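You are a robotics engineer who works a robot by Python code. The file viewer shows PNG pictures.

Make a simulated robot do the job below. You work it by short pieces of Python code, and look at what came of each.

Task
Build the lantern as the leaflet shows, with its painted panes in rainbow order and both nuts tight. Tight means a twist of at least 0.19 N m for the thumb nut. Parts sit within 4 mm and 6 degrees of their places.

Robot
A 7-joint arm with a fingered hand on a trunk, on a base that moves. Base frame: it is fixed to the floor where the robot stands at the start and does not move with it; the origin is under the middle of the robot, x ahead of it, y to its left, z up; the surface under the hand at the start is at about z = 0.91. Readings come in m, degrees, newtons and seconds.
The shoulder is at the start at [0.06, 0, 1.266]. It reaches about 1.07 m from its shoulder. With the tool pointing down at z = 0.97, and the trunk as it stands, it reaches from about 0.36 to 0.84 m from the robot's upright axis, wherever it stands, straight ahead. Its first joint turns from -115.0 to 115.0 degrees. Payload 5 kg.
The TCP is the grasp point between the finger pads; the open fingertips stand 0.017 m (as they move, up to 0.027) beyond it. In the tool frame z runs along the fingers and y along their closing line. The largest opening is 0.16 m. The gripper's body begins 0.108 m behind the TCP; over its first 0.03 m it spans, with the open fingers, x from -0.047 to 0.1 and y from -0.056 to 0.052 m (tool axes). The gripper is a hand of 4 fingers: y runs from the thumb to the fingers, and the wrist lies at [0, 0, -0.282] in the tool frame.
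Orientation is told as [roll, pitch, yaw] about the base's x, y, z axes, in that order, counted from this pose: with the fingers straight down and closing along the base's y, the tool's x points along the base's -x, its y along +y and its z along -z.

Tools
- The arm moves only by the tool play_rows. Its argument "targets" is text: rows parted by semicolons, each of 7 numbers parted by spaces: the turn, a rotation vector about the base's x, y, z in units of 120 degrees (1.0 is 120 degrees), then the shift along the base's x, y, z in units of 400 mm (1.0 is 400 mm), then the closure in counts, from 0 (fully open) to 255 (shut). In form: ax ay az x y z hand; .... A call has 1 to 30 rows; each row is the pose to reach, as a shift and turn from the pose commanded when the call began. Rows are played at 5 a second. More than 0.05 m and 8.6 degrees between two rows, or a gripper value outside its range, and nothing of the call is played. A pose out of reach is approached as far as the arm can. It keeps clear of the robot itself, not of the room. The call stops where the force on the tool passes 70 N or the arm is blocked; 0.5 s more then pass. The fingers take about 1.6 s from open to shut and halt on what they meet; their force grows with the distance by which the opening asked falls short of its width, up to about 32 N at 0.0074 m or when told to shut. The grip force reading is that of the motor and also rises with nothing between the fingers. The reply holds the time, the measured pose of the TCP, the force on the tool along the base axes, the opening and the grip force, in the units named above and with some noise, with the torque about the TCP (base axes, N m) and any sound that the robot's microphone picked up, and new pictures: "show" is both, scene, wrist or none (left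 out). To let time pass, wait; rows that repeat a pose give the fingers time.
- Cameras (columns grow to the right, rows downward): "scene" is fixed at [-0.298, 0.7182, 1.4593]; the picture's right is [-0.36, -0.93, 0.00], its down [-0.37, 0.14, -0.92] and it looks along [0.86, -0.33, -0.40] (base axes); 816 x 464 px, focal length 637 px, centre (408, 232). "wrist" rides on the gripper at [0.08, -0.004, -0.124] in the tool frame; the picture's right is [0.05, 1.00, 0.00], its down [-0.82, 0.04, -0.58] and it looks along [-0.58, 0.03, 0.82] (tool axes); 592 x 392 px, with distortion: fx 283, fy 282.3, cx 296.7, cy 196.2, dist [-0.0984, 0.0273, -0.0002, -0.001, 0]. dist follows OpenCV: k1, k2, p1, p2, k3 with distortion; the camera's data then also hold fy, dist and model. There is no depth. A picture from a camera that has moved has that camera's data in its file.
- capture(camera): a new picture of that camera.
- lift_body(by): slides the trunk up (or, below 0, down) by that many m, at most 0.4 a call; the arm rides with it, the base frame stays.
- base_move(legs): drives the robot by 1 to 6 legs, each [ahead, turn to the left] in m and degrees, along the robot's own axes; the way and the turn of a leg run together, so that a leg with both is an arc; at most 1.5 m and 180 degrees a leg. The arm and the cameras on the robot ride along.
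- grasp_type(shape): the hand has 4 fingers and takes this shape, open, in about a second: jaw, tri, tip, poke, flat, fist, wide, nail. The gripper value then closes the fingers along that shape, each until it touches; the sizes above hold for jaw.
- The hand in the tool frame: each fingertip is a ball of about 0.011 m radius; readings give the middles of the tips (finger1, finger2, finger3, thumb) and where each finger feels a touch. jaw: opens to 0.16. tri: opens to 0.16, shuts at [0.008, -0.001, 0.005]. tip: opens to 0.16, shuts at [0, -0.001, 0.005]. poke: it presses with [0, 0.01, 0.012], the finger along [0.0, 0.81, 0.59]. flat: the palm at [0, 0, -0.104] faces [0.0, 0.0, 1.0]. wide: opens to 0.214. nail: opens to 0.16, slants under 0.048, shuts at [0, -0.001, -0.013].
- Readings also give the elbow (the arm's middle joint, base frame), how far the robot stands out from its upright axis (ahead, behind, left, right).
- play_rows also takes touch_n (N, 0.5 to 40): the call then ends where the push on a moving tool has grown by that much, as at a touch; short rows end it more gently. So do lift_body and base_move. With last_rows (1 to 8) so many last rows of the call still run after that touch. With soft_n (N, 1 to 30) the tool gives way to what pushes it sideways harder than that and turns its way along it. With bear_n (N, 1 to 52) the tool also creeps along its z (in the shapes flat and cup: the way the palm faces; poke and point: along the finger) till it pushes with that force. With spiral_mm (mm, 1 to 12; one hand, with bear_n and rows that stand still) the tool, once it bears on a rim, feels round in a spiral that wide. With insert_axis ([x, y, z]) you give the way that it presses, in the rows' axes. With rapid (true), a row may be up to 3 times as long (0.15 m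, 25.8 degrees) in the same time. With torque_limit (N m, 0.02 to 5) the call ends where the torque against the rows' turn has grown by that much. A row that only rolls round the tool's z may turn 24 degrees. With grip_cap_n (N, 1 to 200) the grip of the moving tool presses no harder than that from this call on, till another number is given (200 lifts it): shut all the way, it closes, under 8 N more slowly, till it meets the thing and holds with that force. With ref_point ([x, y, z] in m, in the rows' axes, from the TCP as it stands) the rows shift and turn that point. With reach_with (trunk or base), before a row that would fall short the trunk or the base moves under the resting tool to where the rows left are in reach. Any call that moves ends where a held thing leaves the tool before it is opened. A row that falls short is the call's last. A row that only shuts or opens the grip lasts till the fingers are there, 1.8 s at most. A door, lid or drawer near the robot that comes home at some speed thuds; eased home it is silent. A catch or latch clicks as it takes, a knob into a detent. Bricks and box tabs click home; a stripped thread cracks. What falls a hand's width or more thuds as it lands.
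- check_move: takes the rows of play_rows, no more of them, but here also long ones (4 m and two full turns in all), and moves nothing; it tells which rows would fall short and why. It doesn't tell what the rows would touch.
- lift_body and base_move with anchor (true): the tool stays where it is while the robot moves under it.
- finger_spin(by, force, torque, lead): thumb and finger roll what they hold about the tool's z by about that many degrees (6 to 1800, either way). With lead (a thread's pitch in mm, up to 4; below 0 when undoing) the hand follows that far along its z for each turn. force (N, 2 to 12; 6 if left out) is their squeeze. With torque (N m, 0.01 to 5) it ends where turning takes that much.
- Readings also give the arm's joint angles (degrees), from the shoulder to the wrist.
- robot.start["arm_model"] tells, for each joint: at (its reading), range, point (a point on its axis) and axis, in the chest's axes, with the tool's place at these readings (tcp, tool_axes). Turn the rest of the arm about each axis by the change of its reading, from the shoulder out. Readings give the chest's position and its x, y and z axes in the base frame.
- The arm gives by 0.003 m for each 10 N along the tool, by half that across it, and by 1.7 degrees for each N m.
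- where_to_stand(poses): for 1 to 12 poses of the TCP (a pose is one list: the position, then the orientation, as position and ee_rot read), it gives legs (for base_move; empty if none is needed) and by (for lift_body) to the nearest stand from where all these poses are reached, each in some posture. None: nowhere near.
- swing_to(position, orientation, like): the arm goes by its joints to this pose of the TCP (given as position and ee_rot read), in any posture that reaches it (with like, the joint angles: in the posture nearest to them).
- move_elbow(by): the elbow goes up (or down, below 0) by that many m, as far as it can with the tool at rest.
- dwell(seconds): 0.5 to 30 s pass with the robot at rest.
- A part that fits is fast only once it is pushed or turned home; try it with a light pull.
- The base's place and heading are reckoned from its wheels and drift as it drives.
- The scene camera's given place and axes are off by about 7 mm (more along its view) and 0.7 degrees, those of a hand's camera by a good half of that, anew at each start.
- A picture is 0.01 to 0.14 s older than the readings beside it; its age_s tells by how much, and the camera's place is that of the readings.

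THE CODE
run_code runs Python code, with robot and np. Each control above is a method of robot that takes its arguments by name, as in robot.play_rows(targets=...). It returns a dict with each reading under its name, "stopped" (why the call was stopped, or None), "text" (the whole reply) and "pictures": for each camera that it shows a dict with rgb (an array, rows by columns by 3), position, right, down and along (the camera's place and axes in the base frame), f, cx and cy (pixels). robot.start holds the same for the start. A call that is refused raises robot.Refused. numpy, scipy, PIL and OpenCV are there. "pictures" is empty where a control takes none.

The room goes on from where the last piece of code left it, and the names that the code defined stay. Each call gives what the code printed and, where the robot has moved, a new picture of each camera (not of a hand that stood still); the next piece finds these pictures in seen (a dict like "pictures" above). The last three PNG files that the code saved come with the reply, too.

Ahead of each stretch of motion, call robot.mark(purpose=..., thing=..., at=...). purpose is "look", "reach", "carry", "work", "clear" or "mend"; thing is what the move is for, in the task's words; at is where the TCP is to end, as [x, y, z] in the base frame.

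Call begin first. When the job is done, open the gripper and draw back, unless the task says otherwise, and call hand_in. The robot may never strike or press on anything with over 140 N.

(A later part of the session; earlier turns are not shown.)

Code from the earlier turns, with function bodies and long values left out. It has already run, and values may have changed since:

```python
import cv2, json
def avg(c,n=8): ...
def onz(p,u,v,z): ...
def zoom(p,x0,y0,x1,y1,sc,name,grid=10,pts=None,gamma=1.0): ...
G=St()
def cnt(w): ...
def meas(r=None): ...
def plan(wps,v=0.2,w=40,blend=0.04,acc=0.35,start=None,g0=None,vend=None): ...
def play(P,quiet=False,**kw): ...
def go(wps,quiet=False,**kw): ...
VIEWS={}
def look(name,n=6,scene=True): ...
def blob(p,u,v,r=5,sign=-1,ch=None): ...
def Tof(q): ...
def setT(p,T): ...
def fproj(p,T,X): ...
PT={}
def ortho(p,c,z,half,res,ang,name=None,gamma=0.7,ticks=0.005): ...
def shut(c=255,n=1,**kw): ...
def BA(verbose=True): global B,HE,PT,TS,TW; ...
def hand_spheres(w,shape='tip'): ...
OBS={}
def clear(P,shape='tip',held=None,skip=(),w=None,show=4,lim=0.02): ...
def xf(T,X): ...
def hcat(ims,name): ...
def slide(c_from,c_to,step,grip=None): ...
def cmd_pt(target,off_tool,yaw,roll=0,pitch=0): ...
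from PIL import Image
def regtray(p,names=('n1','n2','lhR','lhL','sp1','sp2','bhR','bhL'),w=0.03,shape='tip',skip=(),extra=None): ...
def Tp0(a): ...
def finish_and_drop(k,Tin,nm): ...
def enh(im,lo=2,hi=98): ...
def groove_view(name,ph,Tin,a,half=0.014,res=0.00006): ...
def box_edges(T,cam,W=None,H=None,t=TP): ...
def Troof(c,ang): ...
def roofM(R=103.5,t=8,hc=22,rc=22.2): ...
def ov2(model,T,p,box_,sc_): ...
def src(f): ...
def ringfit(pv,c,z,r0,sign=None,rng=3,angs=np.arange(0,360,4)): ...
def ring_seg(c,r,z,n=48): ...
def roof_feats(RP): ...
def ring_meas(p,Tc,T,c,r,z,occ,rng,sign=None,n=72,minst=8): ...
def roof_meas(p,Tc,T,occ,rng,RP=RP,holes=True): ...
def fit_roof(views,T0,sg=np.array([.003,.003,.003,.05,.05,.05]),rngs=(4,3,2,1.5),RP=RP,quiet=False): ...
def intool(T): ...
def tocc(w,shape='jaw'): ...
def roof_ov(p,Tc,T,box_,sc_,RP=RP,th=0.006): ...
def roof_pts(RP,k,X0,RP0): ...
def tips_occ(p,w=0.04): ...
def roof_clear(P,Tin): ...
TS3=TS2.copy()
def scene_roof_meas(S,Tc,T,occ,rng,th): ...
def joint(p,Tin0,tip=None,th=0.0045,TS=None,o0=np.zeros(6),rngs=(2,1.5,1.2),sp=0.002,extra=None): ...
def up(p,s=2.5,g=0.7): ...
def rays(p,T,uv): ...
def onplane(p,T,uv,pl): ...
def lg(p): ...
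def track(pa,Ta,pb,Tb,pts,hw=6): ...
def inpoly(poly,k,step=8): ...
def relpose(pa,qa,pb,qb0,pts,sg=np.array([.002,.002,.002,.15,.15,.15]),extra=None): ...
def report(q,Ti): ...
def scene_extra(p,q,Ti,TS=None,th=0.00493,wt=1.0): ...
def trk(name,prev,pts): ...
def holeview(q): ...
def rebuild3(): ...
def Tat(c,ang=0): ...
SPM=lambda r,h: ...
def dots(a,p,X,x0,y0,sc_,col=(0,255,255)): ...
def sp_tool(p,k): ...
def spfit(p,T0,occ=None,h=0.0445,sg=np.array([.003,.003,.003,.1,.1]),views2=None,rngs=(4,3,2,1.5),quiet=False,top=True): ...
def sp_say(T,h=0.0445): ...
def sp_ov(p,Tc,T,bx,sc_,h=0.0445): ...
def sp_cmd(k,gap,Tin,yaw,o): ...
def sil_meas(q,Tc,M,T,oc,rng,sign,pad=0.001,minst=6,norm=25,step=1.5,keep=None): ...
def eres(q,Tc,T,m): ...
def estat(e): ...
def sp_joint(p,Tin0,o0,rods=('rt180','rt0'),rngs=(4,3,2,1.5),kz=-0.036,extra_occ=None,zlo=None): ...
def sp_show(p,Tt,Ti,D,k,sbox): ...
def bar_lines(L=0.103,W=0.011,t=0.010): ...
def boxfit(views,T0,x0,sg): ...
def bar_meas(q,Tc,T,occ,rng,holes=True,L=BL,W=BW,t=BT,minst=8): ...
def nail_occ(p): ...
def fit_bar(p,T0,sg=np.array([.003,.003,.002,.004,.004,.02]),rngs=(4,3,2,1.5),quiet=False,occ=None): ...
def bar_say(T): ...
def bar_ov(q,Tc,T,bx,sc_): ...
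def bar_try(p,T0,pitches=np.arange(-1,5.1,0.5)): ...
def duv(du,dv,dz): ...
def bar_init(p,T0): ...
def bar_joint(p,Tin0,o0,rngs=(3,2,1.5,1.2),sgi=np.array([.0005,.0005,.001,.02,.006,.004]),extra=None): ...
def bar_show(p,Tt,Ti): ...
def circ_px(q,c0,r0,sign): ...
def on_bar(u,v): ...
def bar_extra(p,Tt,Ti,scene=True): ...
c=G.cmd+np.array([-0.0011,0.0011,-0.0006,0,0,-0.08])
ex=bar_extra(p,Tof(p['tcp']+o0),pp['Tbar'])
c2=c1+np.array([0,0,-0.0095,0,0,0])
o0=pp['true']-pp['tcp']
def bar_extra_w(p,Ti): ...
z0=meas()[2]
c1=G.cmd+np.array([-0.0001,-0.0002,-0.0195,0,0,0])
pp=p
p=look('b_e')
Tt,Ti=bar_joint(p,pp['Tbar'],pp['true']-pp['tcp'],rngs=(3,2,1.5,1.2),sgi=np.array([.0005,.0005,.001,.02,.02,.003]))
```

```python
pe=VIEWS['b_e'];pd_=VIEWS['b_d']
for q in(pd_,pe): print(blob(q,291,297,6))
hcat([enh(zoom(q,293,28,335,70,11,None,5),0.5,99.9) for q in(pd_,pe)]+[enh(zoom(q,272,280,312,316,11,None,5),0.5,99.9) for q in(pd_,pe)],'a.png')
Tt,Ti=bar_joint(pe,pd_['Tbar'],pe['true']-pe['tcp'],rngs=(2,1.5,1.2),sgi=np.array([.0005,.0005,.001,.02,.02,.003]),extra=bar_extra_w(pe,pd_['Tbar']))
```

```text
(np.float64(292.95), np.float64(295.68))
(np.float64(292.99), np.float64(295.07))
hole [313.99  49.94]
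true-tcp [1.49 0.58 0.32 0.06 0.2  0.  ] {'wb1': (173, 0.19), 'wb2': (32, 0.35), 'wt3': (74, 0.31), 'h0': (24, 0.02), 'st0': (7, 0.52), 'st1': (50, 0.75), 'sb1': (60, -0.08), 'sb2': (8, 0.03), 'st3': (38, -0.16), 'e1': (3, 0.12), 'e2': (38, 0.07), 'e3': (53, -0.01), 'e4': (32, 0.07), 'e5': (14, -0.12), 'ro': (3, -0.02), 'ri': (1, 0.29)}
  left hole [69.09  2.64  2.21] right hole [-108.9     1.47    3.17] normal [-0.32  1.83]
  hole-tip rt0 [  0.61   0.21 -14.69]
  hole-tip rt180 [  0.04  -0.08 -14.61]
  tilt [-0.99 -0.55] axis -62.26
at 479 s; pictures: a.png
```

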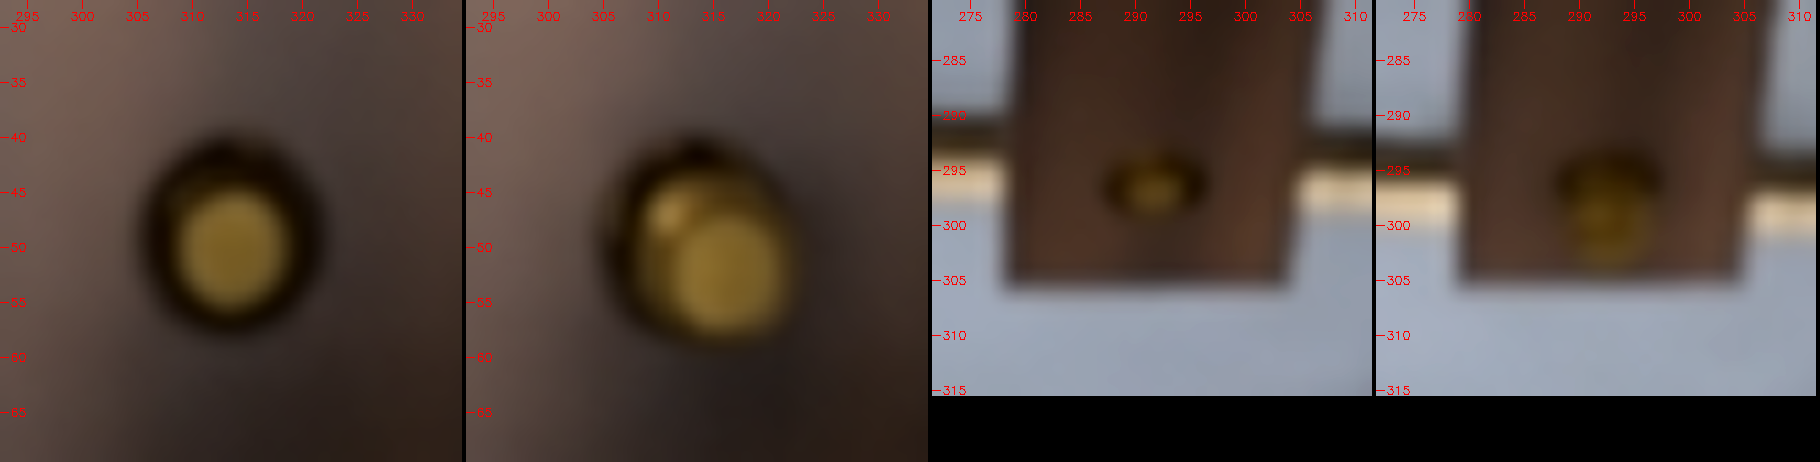

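```python
z0=meas()[2];c0=G.cmd.copy()
d=np.array([0.0005,0.0003,-0.0006,0,0,-0.3])
rows=[np.r_[c0+d*i/3,255] for i in(1,2,3)]+slide(c0+d,c0+d+np.array([0,0,-0.0135,0,0,0]),0.0015,255)
r=play(rows,touch_n=3)
print('went',(z0-meas()[2])*1e3)
pp=pe;p=look('b_f')
Tt,Ti=bar_joint(p,VIEWS['b_d']['Tbar'],np.array([0.001,0.0005,0.0005,0,0.1,0]),rngs=(3,2,1.5,1.2),sgi=np.array([.0005,.0005,.001,.02,.02,.003]))
hcat([enh(zoom(p,293,28,335,70,11,None,5),0.5,99.9),bar_ov(p['S'],TS3,Tt@Ti,(135,235,335,375),6)],'a.png')
```

```text
time 481.1 | position [0.3671, 0.6804, 1.1311] | ee_rot [2.7, -0.4, -62.7] | force [0.3, -1.1, 1.9] | torque [0.04, 0.01, -0.02] | grip_width 0.0224 | finger_force 10.8 | stop stopped in row 8: the force on the tool changed by as much as was asked; the commanded pose now lies on the row's line, as far along as the tool got
    fingertips: [[0.03, 0.0198, 0.0059], [-0.0005, 0.0217, 0.0054], [-0.0295, 0.0203, 0.0059], [-0.001, -0.0199, 0.0025]]
    touch: [[0.0303, 0.0119, 0.0045], [0.0005, 0.0116, 0.0047], [-0.0298, 0.0119, 0.006], [0.0006, -0.0095, 0.0035]]
    joint angles: [-10.6, 33.7, 27.3, 88.6, -39.2, 70.9, 32.7]
    joints allow a turn about the tool's z of: [250.0, -210.0]
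    stopped in row 8: the force on the tool changed by as much as was asked; the commanded pose now lies on the row's line, as far along as the tool got
    meas-cmd [0. 0. 0. 0. 0. 0.]
went 3.9000000000000146
true-tcp [0.06 0.69 1.3  0.   0.08 0.1 ] {'wt1': (164, 0.2), 'wb2': (32, 0.07), 'wt3': (72, 0.1), 'h0': (24, -0.22), 'st0': (7, 0.46), 'st1': (55, 0.67), 'sb1': (57, -0.29), 'sb2': (8, -0.39), 'st3': (37, -0.12), 'e1': (3, -0.19), 'e2': (38, 0.12), 'e3': (53, -0.09), 'e4': (32, 0.01), 'e5': (15, -0.07), 'ro': (2, -0.14)}
  left hole [68.59  1.77 -0.93] right hole [-109.28    1.76    5.82] normal [-2.17  1.87]
  hole-tip rt0 [  0.99   0.32 -20.21]
  hole-tip rt180 [  1.12   0.29 -14.47]
  tilt [ 0.11 -2.03] axis -62.5
at 481 s; pictures: scene, wrist, a.png
```

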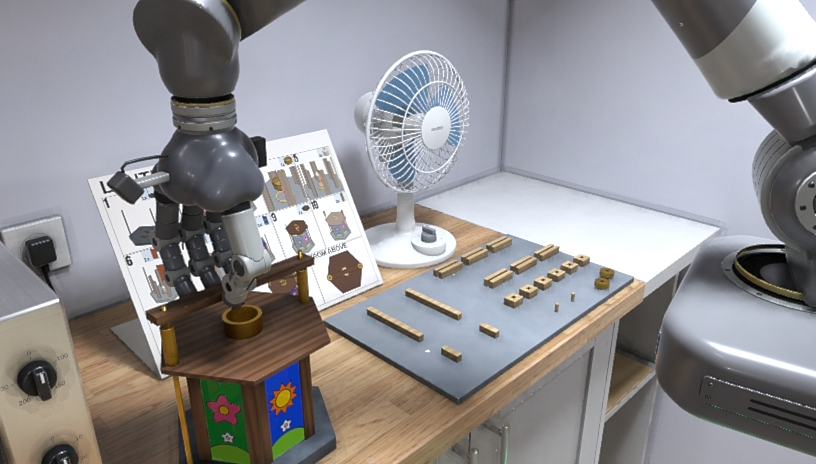

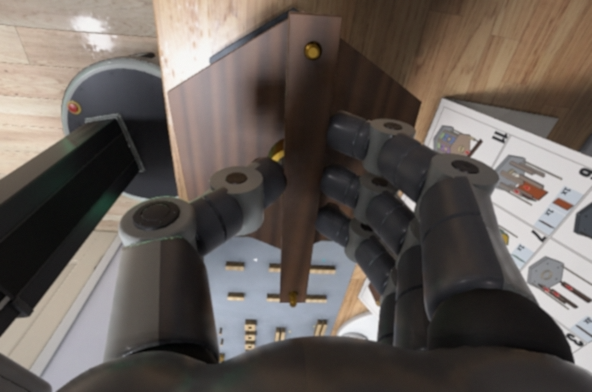

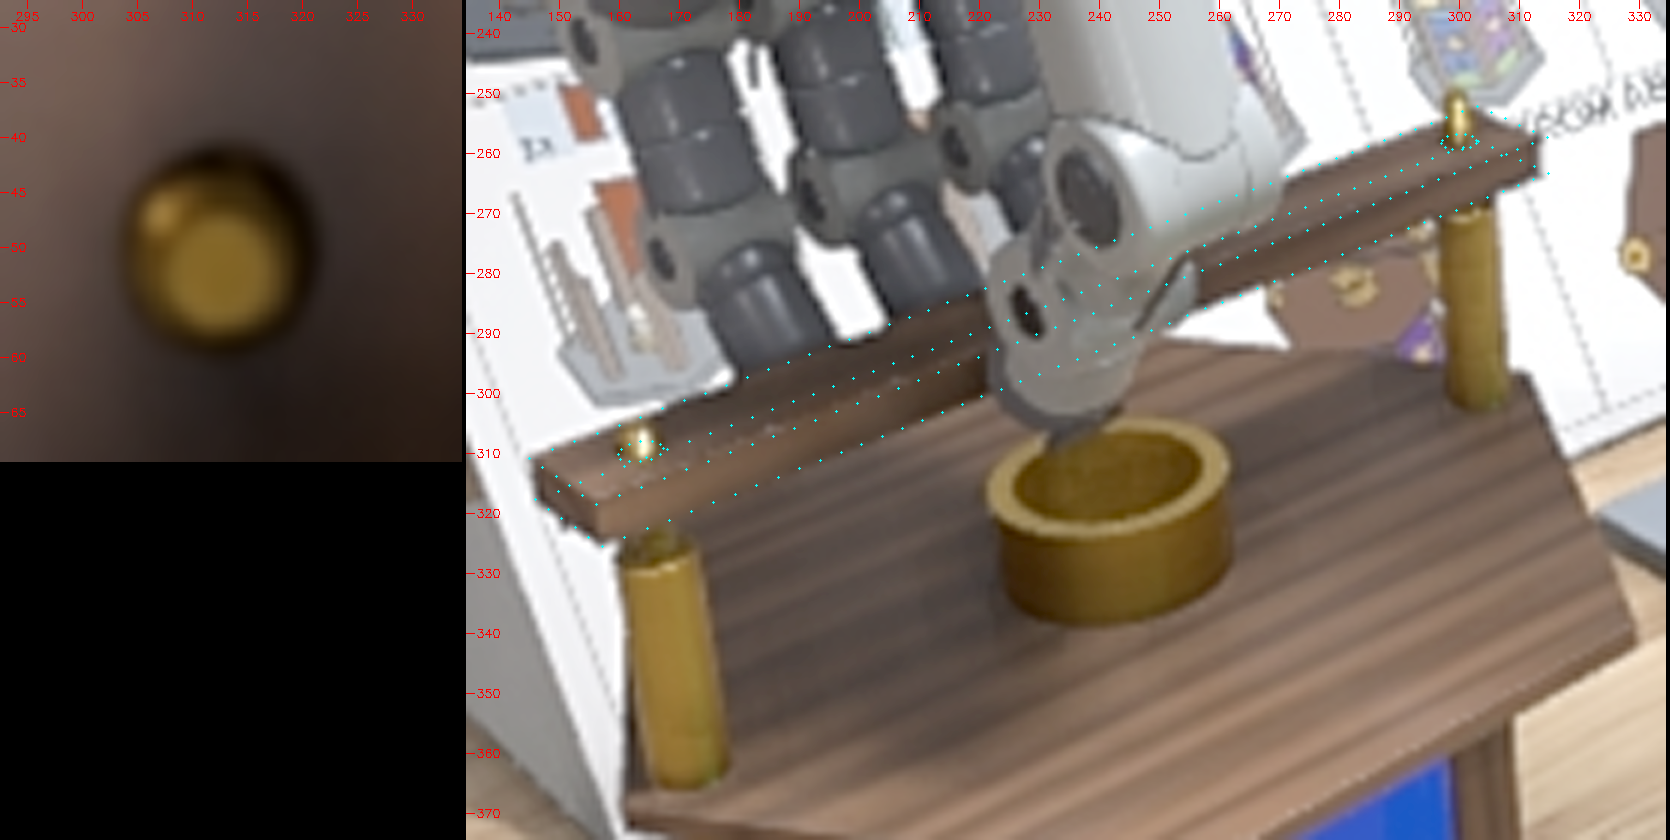

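```python
pf=look('b_f2',16,scene=False);pf['true']=p['true'];pf['Tbar']=p['Tbar']
def hole_vs_rod(q,htip=0.006,hc=(312.5,50),rc=(312.3,52.2),show=True):
    Tc=Tof(q['true'])@HE;pv=setT(q,Tc);zt=xf(Tof(q['true'])@q['Tbar'],np.array([[-0.089,0,0]]))[0,2]
    h,n1=circ_px(q,hc,9,[1,0.6,0.6]);r_,n2=circ_px(q,rc,4.8,[-1,-0.7,0]);print(h,n1,r_,n2)
    H_=onz(pv,*h[:2],zt);R_=onz(pv,*r_[:2],zt+htip);print('hole top - rod',((H_-R_)[:2]*1e3).round(2),'rod - map',((R_-PT['rt180'])[:2]*1e3).round(2))
    a=enh(ortho(pv,H_,zt,0.007,0.000028,0,gamma=0.7,ticks=0),0.5,99.9);c_=len(a)//2;cv2.circle(a,(c_,c_),int(3.9/0.028),(0,255,255),1)
    cv2.circle(a,(int(c_+(R_[0]-H_[0])/0.000028),int(c_-(R_[1]-H_[1])/0.000028)),int(3.0/0.028),(255,0,0),1);return a
hcat([hole_vs_rod(VIEWS['b_d'],0.0005,(313.5,49.2),(313.7,50.2)),hole_vs_rod(VIEWS['b_e'],0.0055,(313.2,49.2),(316.2,52.3)),hole_vs_rod(pf,0.0055)],'a.png')
```

```text
[313.54  49.11   8.47   9.08] 48 [313.63  50.15   4.71   5.09] 48
hole top - rod [-0.19  0.31] rod - map [-0.04  0.01]
[313.91  49.89   9.51   9.63] 38 [316.3   52.47   4.85   5.2 ] 48
hole top - rod [-0.57  0.04] rod - map [ 0.37 -0.03]
[312.25  50.53   9.51   9.96] 48 [312.8   52.38   5.23   5.19] 48
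hole top - rod [0.25 0.16] rod - map [0.51 0.5 ]
at 481 s; pictures: a.png
```

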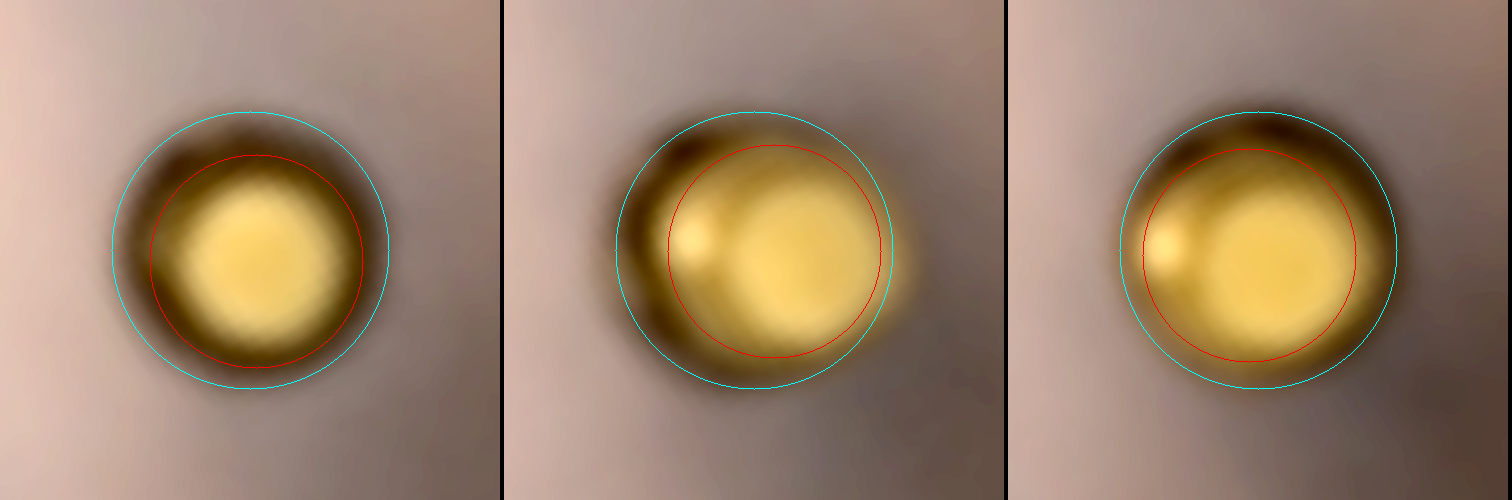

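```python
robot.mark(purpose='mend',thing='handle bar',at=[0.367,0.68,1.123])
c0=G.cmd.copy();d=np.array([-0.00035,-0.0005,-0.0002,0,0,0])
r=play([np.r_[c0+d*i/3,255] for i in(1,2,3)])
p=look('b_g3')
Tt,Ti=bar_joint(p,VIEWS['b_f']['Tbar'],np.array([0.0005,0.0005,0.0008,0,0.1,0]),rngs=(3,2,1.5,1.2),sgi=np.array([.0005,.0005,.001,.02,.03,.003]))
hcat([enh(zoom(p,293,28,335,70,11,None,5),0.5,99.9),bar_ov(p['S'],TS3,Tt@Ti,(135,235,335,375),6)],'a.png')
```

```text
time 481.9 | position [0.3663, 0.6794, 1.1309] | ee_rot [2.7, -0.3, -62.5] | force [-0.4, -0.1, -1.2] | torque [0.02, -0.02, 0.03] | grip_width 0.0224 | finger_force 10.5 | stop None
    fingertips: [[0.03, 0.0198, 0.0059], [-0.0005, 0.0217, 0.0054], [-0.0295, 0.0203, 0.0059], [-0.001, -0.0199, 0.0025]]
    touch: [[0.0301, 0.012, 0.0048], [-0.0003, 0.0116, 0.0049], [-0.0309, 0.0121, 0.0061], [0.0001, -0.01, 0.0034]]
    joint angles: [-10.6, 33.6, 27.3, 88.9, -39.2, 70.8, 32.7]
    joints allow a turn about the tool's z of: [250.0, -220.0]
    meas-cmd [-0.45 -0.5   0.    0.    0.1   0.2 ]
true-tcp [ 0.32  0.86  1.22  0.03 -0.02  0.04] {'wt1': (160, 0.13), 'wb2': (32, 0.02), 'wt3': (79, 0.02), 'h0': (24, 0.06), 'st0': (7, 0.06), 'st1': (57, 0.83), 'sb1': (60, -0.23), 'sb2': (8, -0.56), 'st3': (37, -0.12), 'e1': (3, -0.21), 'e2': (39, 0.09), 'e3': (52, -0.05), 'e4': (32, 0.03), 'e5': (14, -0.15), 'ro': (2, -0.04)}
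  left hole [68.74  1.47 -0.47] right hole [-109.18    2.11    4.95] normal [-1.74  1.71]
  hole-tip rt0 [  0.95  -0.18 -19.61]
  hole-tip rt180 [  0.16  -0.65 -15.23]
  tilt [-0.25 -1.73] axis -62.17
at 482 s; pictures: scene, wrist, a.png
```

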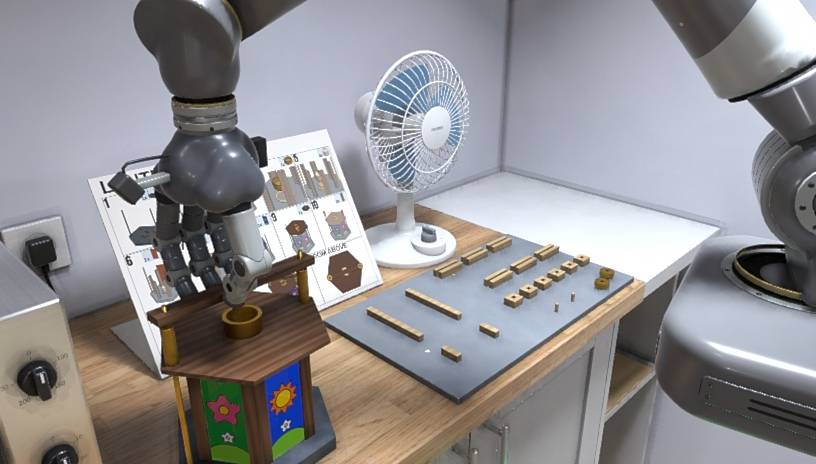

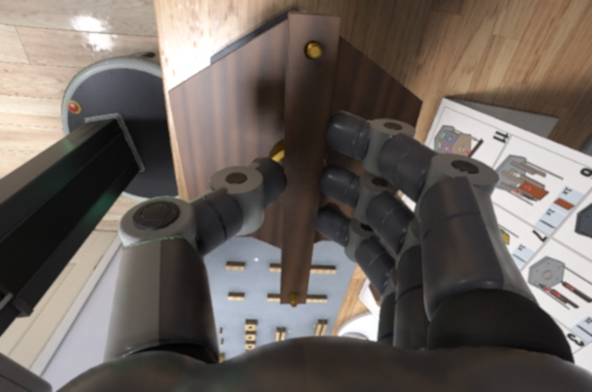

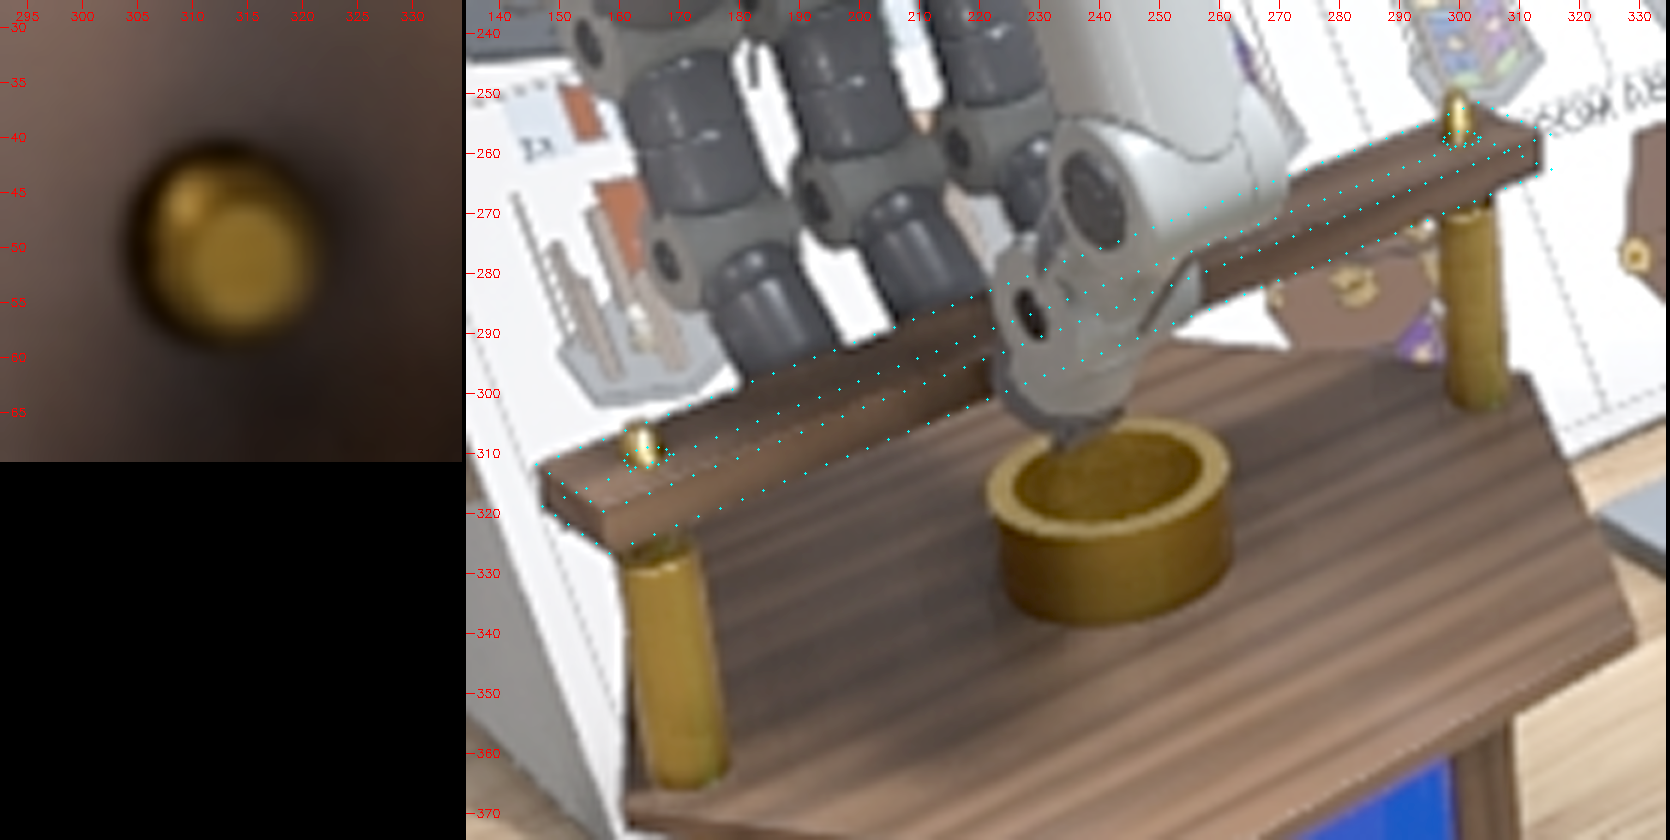

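```python
robot.mark(purpose='carry',thing='handle bar',at=[0.367,0.68,1.122])
z0=meas()[2]
r=play(slide(G.cmd,G.cmd+np.array([0,0.0002,-0.0125,0,0,0]),0.0015,255),touch_n=5)
print('went',(z0-meas()[2])*1e3)
pp=p;p=look('b_i')
Tt,Ti=bar_joint(p,VIEWS['b_d']['Tbar'],np.array([0.0005,0.0005,0.0008,0,0.1,0]),rngs=(4,3,2,1.5,1.2),sgi=np.array([.0005,.0005,.001,.02,.03,.003]))
Image.fromarray(bar_ov(p['S'],TS3,Tt@Ti,(135,235,335,375),7)).save('a.png')
```

```text
time 484.4 | position [0.3654, 0.6799, 1.1236] | ee_rot [2.7, -0.4, -62.5] | force [0.0, -2.1, 1.5] | torque [-0.01, 0.01, -0.02] | grip_width 0.0226 | finger_force 10.9 | stop stopped in row 9: the force on the tool changed by as much as was asked; the commanded pose now lies on the row's line, as far along as the tool got
    fingertips: [[0.0301, 0.0208, 0.0061], [-0.0005, 0.0217, 0.0054], [-0.0295, 0.0203, 0.0059], [-0.001, -0.0199, 0.0025]]
    touch: [[0.029, 0.0121, 0.0047], [-0.0009, 0.0114, 0.0056], [-0.0291, 0.0123, 0.0041], [0.0003, -0.0104, 0.0034]]
    joint angles: [-10.9, 34.2, 27.0, 89.1, -39.2, 69.9, 33.3]
    joints allow a turn about the tool's z of: [250.0, -220.0]
    stopped in row 9: the force on the tool changed by as much as was asked; the commanded pose now lies on the row's line, as far along as the tool got
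    meas-cmd [0. 0. 0. 0. 0. 0.]
went 7.300000000000084
true-tcp [1.02 1.13 0.7  0.03 0.   0.08] {'wt1': (147, -0.31), 'wb2': (32, 0.12), 'wt3': (96, -0.08), 'h0': (24, -0.68), 'st0': (7, 0.16), 'st1': (57, 0.74), 'sb1': (44, -0.29), 'sb2': (8, -0.38), 'st3': (37, -0.08), 'e0': (1, -0.15), 'e1': (2, -0.14), 'e2': (41, 0.07), 'e3': (56, -0.04), 'e4': (31, 0.08), 'e5': (15, -0.12)}
  left hole [68.92  1.65  0.5 ] right hole [-109.07    2.21    1.96] normal [-0.46  1.92]
  hole-tip rt0 [  0.79   0.54 -24.29]
  hole-tip rt180 [  0.1    0.18 -24.1 ]
  tilt [-0.69 -0.43] axis -62.21
at 484 s; pictures: scene, wrist, a.png
```

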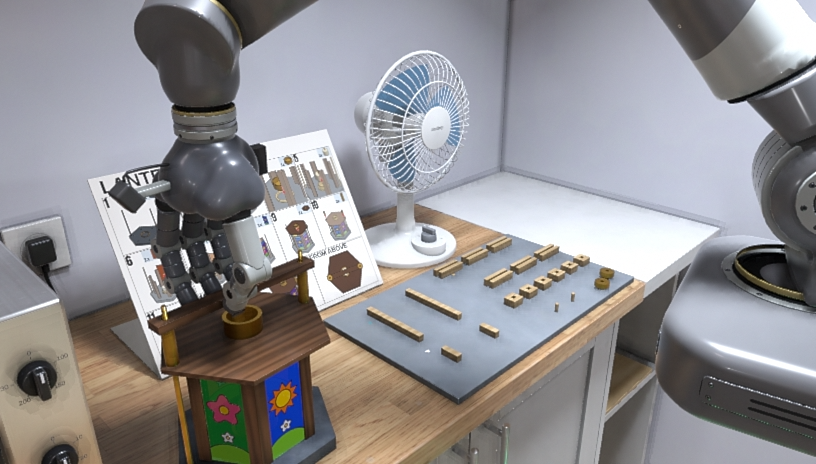

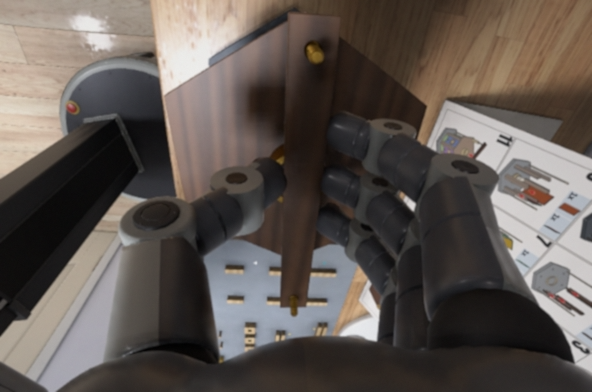

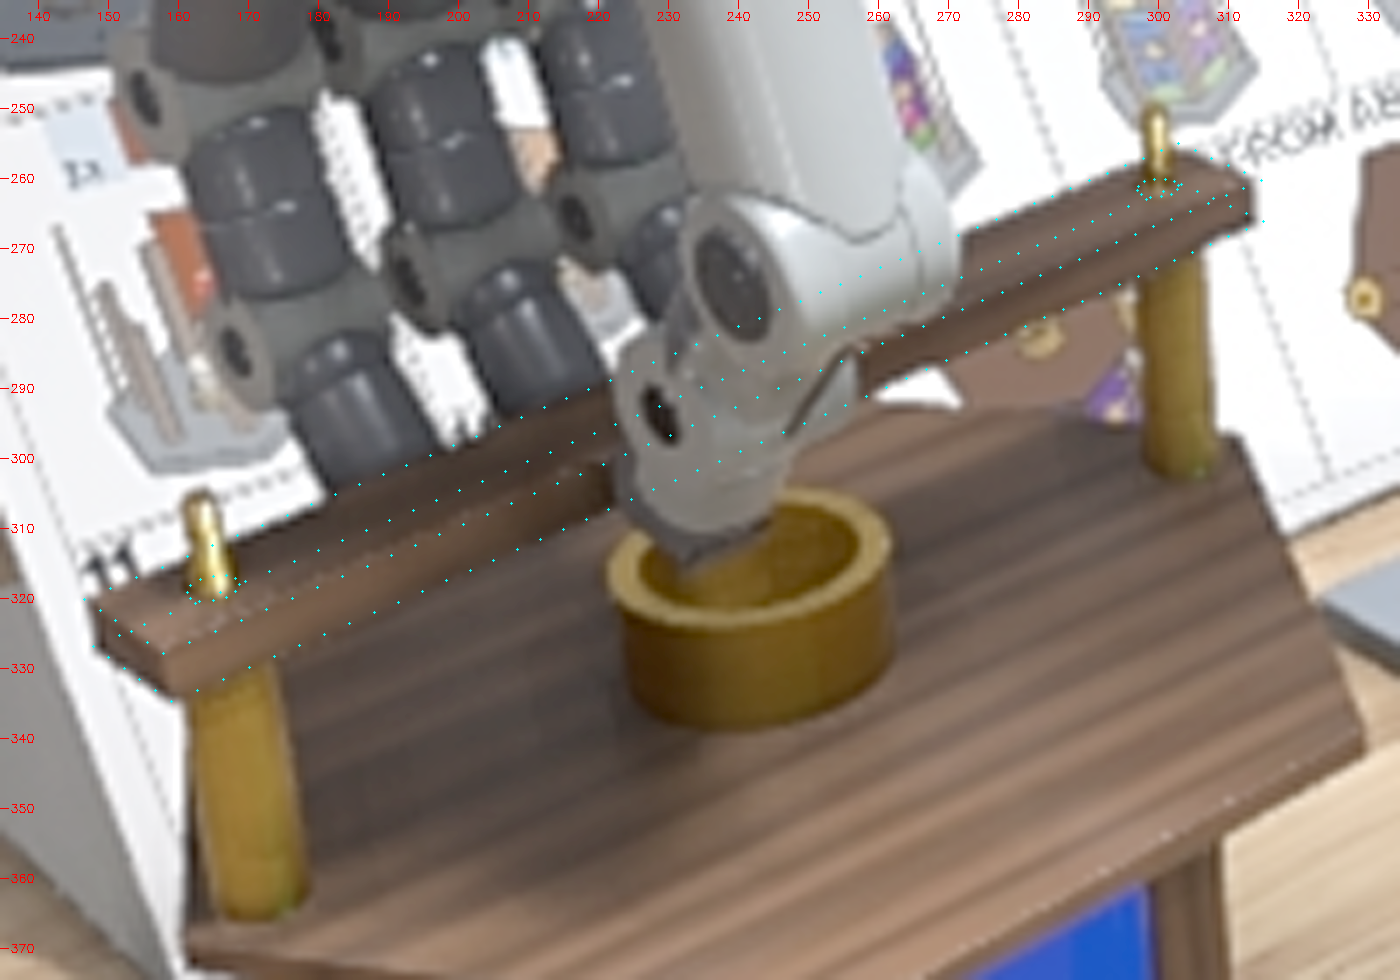

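```python
hcat([enh(zoom(VIEWS['rf_j'],440,30,505,80,12,None,5),0.5,99.9),enh(zoom(VIEWS['s2_c'],285,180,325,232,12,None,5),0.5,99.9),enh(zoom(VIEWS['s1_c'],285,180,325,232,12,None,5),0.5,99.9)],'a.png')
hcat([enh(zoom(VIEWS['b_i']['S'],588,260,622,296,18,None,5),0.5,99.9),enh(zoom(VIEWS['s2_at'],255,222,315,302,9,None,5),0.5,99.9),enh(zoom(VIEWS['rf_at'],10,255,65,315,11,None,5),0.5,99.9)],'b.png')
zoom(VIEWS['b_i'],430,90,592,220,9,'c.png',0)
```

```text
at 484 s; pictures: a.png, b.png, c.png
```

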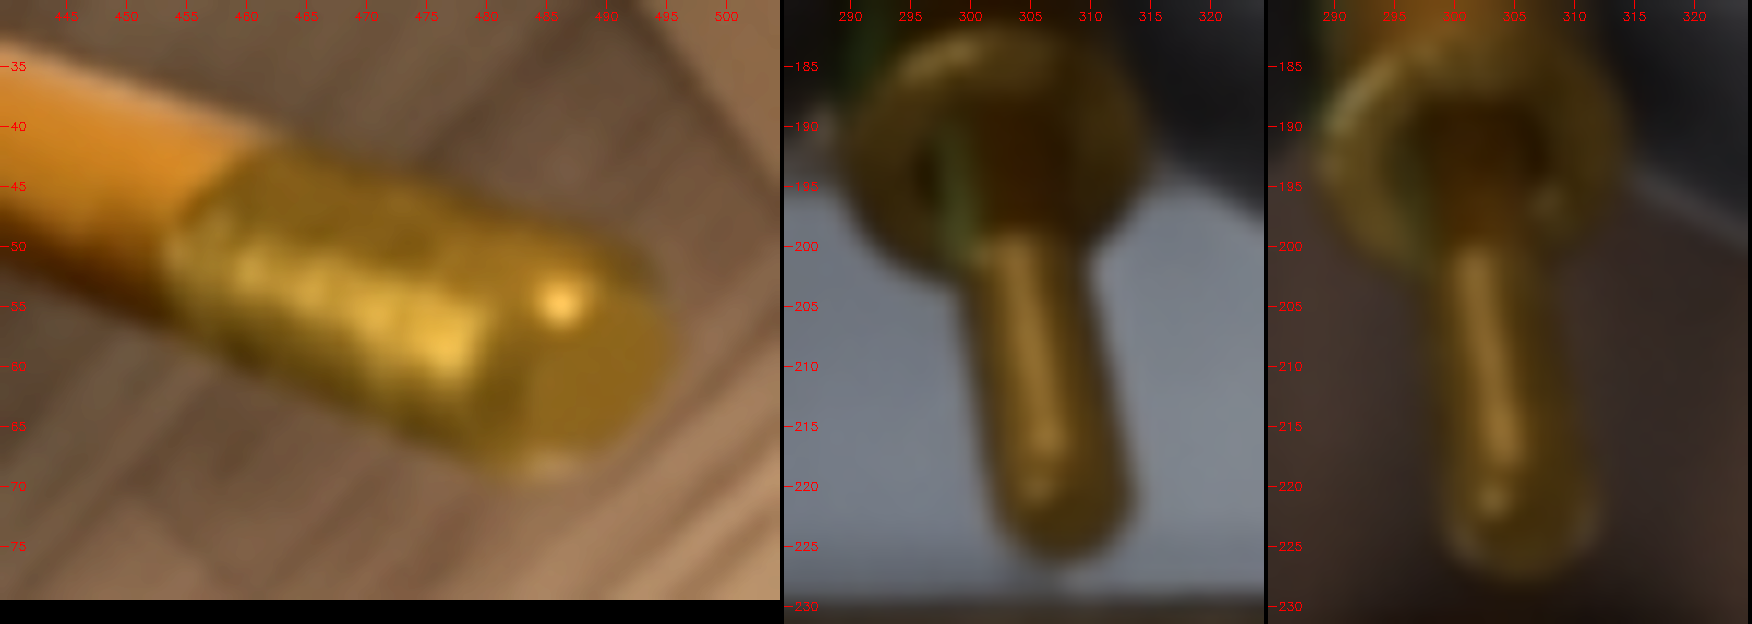

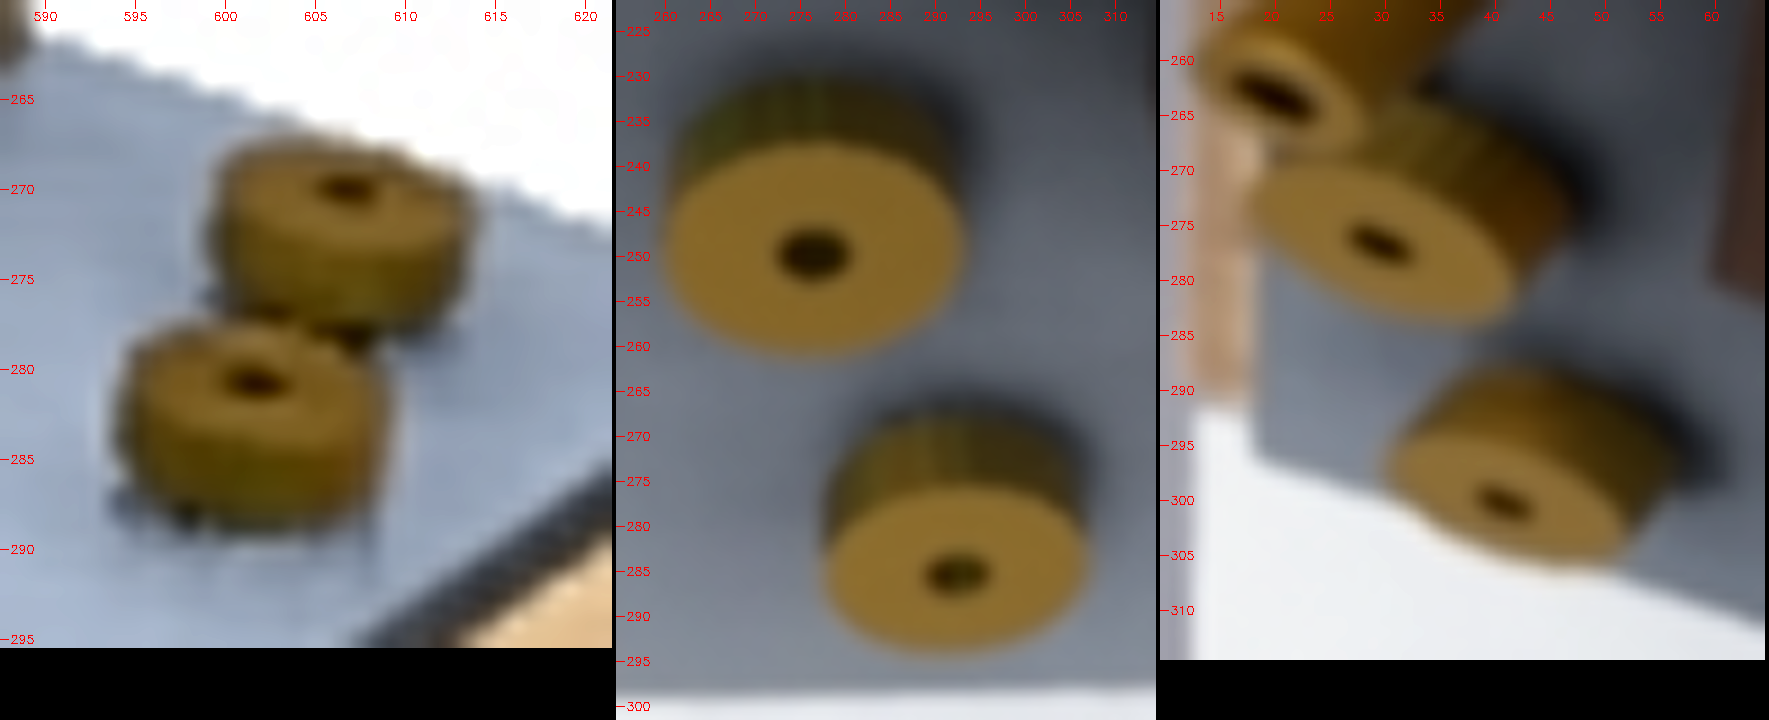

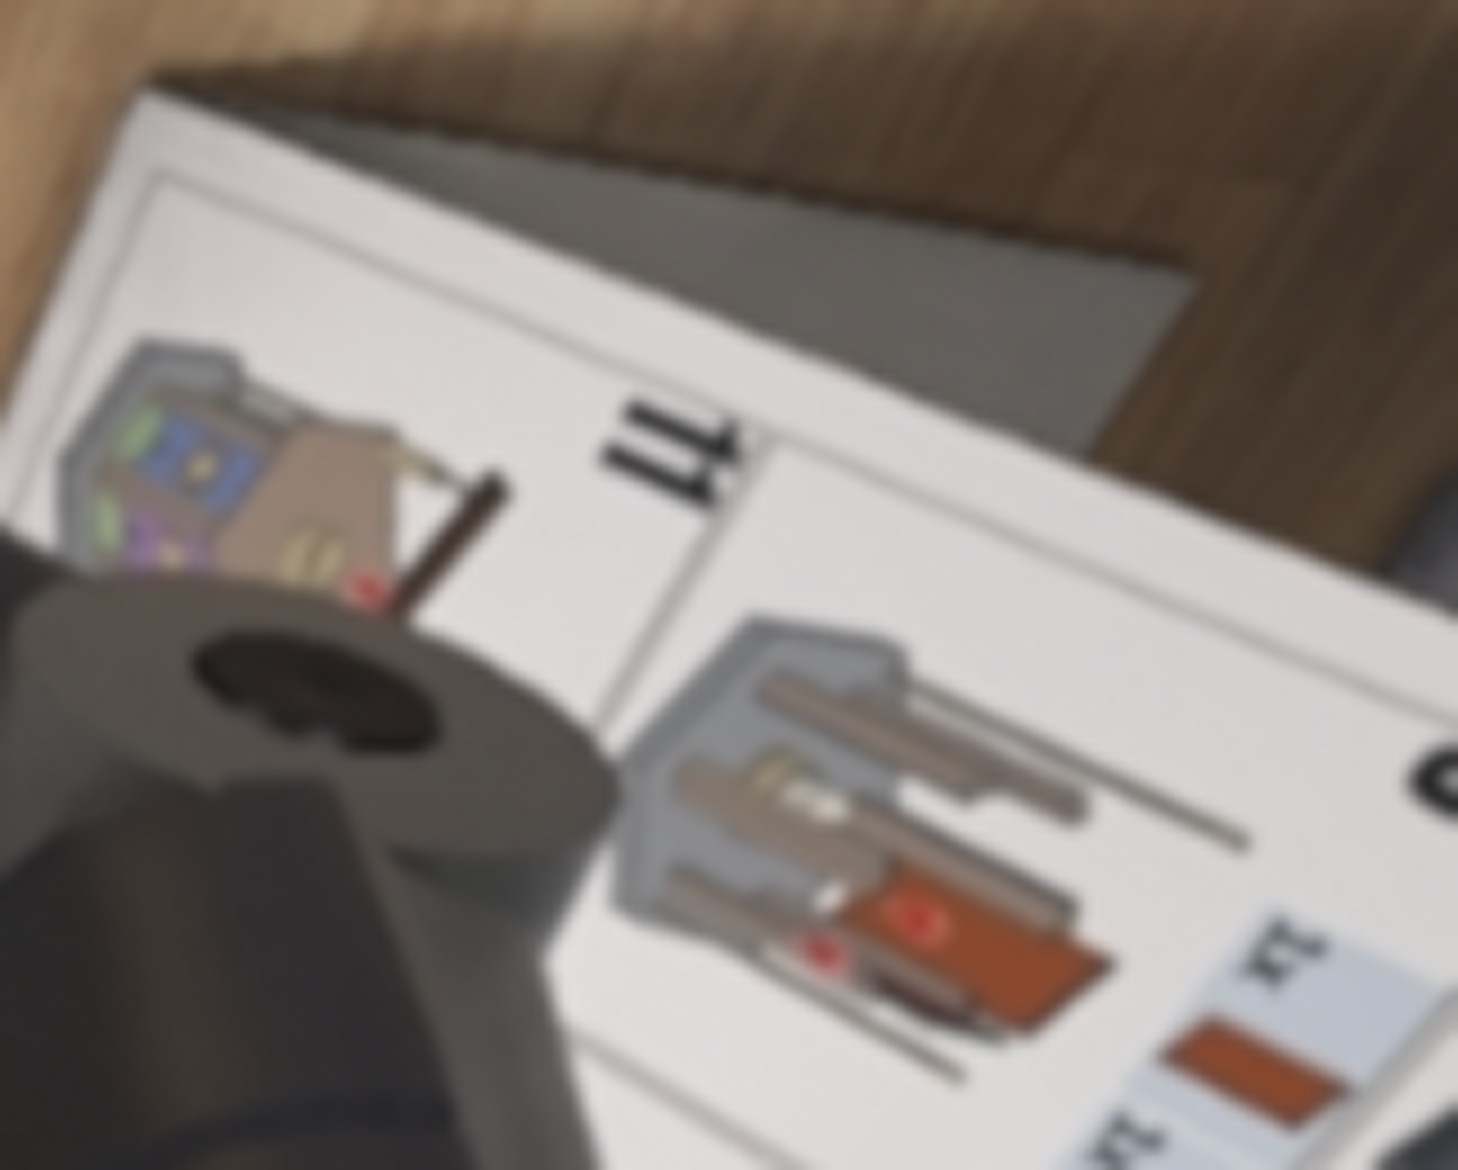

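```python
import inspect
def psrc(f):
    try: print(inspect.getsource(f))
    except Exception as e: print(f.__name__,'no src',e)
print(G.cmd,G.grip,G.o)
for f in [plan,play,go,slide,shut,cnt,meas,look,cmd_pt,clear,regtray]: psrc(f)
print(list(OBS.keys()))
```

```text
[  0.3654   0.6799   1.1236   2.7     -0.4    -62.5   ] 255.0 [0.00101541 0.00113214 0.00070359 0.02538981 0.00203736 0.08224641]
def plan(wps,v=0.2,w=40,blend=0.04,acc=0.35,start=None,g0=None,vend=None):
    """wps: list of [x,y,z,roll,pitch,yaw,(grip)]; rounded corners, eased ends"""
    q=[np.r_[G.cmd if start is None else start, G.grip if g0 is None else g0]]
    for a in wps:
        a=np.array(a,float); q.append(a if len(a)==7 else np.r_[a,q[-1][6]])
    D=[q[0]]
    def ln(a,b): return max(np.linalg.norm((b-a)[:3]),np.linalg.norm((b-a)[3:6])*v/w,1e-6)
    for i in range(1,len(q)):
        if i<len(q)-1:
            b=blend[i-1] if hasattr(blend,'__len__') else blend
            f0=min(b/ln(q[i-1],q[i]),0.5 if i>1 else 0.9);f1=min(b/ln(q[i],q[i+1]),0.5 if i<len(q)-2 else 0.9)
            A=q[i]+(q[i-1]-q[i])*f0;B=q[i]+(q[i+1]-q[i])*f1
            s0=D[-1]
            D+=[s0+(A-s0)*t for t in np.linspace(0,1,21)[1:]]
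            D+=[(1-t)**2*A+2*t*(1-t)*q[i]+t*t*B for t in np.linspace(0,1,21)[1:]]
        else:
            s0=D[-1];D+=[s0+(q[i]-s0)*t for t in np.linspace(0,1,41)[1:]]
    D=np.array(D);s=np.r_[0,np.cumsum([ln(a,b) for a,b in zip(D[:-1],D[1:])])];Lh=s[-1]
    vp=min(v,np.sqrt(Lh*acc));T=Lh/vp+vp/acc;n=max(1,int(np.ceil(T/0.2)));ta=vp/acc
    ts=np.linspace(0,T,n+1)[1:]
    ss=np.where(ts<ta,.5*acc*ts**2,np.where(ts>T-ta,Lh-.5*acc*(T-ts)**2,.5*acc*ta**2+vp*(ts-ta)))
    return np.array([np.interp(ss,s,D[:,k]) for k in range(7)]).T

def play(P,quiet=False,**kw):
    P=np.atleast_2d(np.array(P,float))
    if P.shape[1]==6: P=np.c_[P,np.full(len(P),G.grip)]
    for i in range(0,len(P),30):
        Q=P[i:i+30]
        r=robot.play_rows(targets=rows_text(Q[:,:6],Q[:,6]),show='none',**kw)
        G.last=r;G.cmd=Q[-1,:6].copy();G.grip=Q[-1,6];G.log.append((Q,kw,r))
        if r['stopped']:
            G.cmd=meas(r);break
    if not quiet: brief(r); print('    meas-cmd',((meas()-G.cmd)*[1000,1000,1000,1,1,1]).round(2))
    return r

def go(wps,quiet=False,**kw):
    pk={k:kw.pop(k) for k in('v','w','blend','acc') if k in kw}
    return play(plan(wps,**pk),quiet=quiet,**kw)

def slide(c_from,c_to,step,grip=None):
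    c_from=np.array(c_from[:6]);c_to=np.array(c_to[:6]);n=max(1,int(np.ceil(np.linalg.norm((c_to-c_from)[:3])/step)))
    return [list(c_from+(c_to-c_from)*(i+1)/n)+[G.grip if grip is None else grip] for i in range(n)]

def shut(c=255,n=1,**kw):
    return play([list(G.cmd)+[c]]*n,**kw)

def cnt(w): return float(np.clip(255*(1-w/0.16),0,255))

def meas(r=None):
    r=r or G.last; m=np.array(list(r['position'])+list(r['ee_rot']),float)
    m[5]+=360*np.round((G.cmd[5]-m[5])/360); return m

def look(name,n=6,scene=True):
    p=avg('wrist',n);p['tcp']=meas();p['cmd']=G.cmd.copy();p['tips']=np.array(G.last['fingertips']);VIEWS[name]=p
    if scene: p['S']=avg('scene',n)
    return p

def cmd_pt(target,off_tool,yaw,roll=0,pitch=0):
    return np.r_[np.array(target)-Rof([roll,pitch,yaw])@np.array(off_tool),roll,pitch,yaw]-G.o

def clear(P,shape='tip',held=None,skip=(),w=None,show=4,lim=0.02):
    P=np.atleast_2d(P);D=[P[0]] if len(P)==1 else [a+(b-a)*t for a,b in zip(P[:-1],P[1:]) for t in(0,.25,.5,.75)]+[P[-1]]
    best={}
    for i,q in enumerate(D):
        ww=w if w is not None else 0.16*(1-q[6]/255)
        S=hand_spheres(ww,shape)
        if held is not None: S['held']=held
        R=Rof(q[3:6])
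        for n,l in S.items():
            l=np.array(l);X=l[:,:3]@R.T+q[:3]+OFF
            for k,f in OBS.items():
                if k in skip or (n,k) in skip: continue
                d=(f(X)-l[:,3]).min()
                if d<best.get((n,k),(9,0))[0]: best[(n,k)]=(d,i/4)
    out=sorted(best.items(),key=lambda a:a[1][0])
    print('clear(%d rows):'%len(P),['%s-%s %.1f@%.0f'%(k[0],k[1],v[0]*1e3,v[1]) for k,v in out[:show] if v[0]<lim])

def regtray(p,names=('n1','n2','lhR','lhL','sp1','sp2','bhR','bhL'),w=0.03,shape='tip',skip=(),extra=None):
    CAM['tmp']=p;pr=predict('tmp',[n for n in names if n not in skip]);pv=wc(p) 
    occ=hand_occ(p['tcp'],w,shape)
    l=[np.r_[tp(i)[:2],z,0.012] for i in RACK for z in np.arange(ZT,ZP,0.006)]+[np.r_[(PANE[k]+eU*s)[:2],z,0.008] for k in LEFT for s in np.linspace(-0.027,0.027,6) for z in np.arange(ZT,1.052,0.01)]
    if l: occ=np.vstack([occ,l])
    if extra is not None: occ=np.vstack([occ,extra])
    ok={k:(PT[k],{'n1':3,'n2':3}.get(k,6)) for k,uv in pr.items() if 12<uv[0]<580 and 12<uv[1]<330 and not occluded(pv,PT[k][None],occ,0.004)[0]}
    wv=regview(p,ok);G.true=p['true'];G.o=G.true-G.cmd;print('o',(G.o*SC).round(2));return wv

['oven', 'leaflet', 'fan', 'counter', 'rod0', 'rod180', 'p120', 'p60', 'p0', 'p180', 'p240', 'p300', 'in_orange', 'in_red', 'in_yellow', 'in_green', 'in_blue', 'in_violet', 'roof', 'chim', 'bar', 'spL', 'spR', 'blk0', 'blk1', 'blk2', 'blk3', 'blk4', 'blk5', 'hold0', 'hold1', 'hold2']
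at 484 s; pictures: none, as the robot has not moved
```

```python
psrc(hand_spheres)
for k in ['s2_at','s2_at2','b_h','b_at','b_h2','b_h3','b_at3','b_up2']:
    p=VIEWS[k];q=p.get('true',p['tcp']);Tc=Tof(q)@HE
    print(k,q.round(3),[fproj(p,Tc,PT[n])[0].round(0) for n in ('n1','n2')],[round(float(np.linalg.norm(Tc[:3,3]-PT[n])),3) for n in ('n1','n2')])
p=VIEWS['b_at3'];Image.fromarray(cv2.resize(p['rgb'].astype(np.uint8),None,fx=2,fy=2,interpolation=cv2.INTER_CUBIC)).save('a.png')
p=VIEWS['s2_at'];Image.fromarray(cv2.resize(p['rgb'].astype(np.uint8),None,fx=2,fy=2,interpolation=cv2.INTER_CUBIC)).save('b.png')
S=avg('scene',6);Image.fromarray(cv2.resize(S['rgb'].astype(np.uint8),None,fx=2,fy=2,interpolation=cv2.INTER_CUBIC)).save('c.png')
```

```text
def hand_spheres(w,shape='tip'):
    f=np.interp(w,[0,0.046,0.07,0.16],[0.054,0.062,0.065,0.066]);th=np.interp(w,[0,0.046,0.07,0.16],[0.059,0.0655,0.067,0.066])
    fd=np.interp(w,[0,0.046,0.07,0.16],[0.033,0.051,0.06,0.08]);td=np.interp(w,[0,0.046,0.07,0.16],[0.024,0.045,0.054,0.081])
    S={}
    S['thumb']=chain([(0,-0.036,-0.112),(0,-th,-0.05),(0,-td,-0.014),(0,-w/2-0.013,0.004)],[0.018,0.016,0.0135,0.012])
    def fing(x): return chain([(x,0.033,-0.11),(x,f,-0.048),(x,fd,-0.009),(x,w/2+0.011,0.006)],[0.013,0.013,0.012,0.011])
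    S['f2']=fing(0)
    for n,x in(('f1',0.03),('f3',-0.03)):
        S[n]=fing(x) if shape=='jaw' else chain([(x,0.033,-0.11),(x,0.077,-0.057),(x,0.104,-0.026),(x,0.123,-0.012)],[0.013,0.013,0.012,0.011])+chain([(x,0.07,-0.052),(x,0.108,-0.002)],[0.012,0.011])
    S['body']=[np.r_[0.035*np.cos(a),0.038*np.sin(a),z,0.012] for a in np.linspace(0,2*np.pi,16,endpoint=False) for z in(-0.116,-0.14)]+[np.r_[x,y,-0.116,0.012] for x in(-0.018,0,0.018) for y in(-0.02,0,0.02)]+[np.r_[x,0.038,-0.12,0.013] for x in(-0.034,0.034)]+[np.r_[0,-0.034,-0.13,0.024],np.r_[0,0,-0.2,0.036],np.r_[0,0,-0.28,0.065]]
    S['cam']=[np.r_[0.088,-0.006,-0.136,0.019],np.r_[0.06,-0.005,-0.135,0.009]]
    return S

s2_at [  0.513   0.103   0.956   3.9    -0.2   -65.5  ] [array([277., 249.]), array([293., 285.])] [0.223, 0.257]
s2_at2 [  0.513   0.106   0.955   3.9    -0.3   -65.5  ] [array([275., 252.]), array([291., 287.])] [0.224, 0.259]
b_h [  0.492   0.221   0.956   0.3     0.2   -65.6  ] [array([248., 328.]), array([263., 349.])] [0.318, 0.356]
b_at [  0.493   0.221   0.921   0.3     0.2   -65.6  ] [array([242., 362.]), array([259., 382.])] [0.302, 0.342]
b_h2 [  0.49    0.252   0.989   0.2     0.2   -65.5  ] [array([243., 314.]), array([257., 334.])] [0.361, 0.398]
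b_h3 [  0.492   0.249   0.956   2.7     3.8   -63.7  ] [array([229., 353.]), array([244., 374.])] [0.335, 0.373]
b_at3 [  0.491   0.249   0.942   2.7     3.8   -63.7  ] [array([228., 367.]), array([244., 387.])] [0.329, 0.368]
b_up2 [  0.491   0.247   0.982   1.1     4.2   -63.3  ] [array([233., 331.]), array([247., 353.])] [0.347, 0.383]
at 484 s; pictures: a.png, b.png, c.png
```

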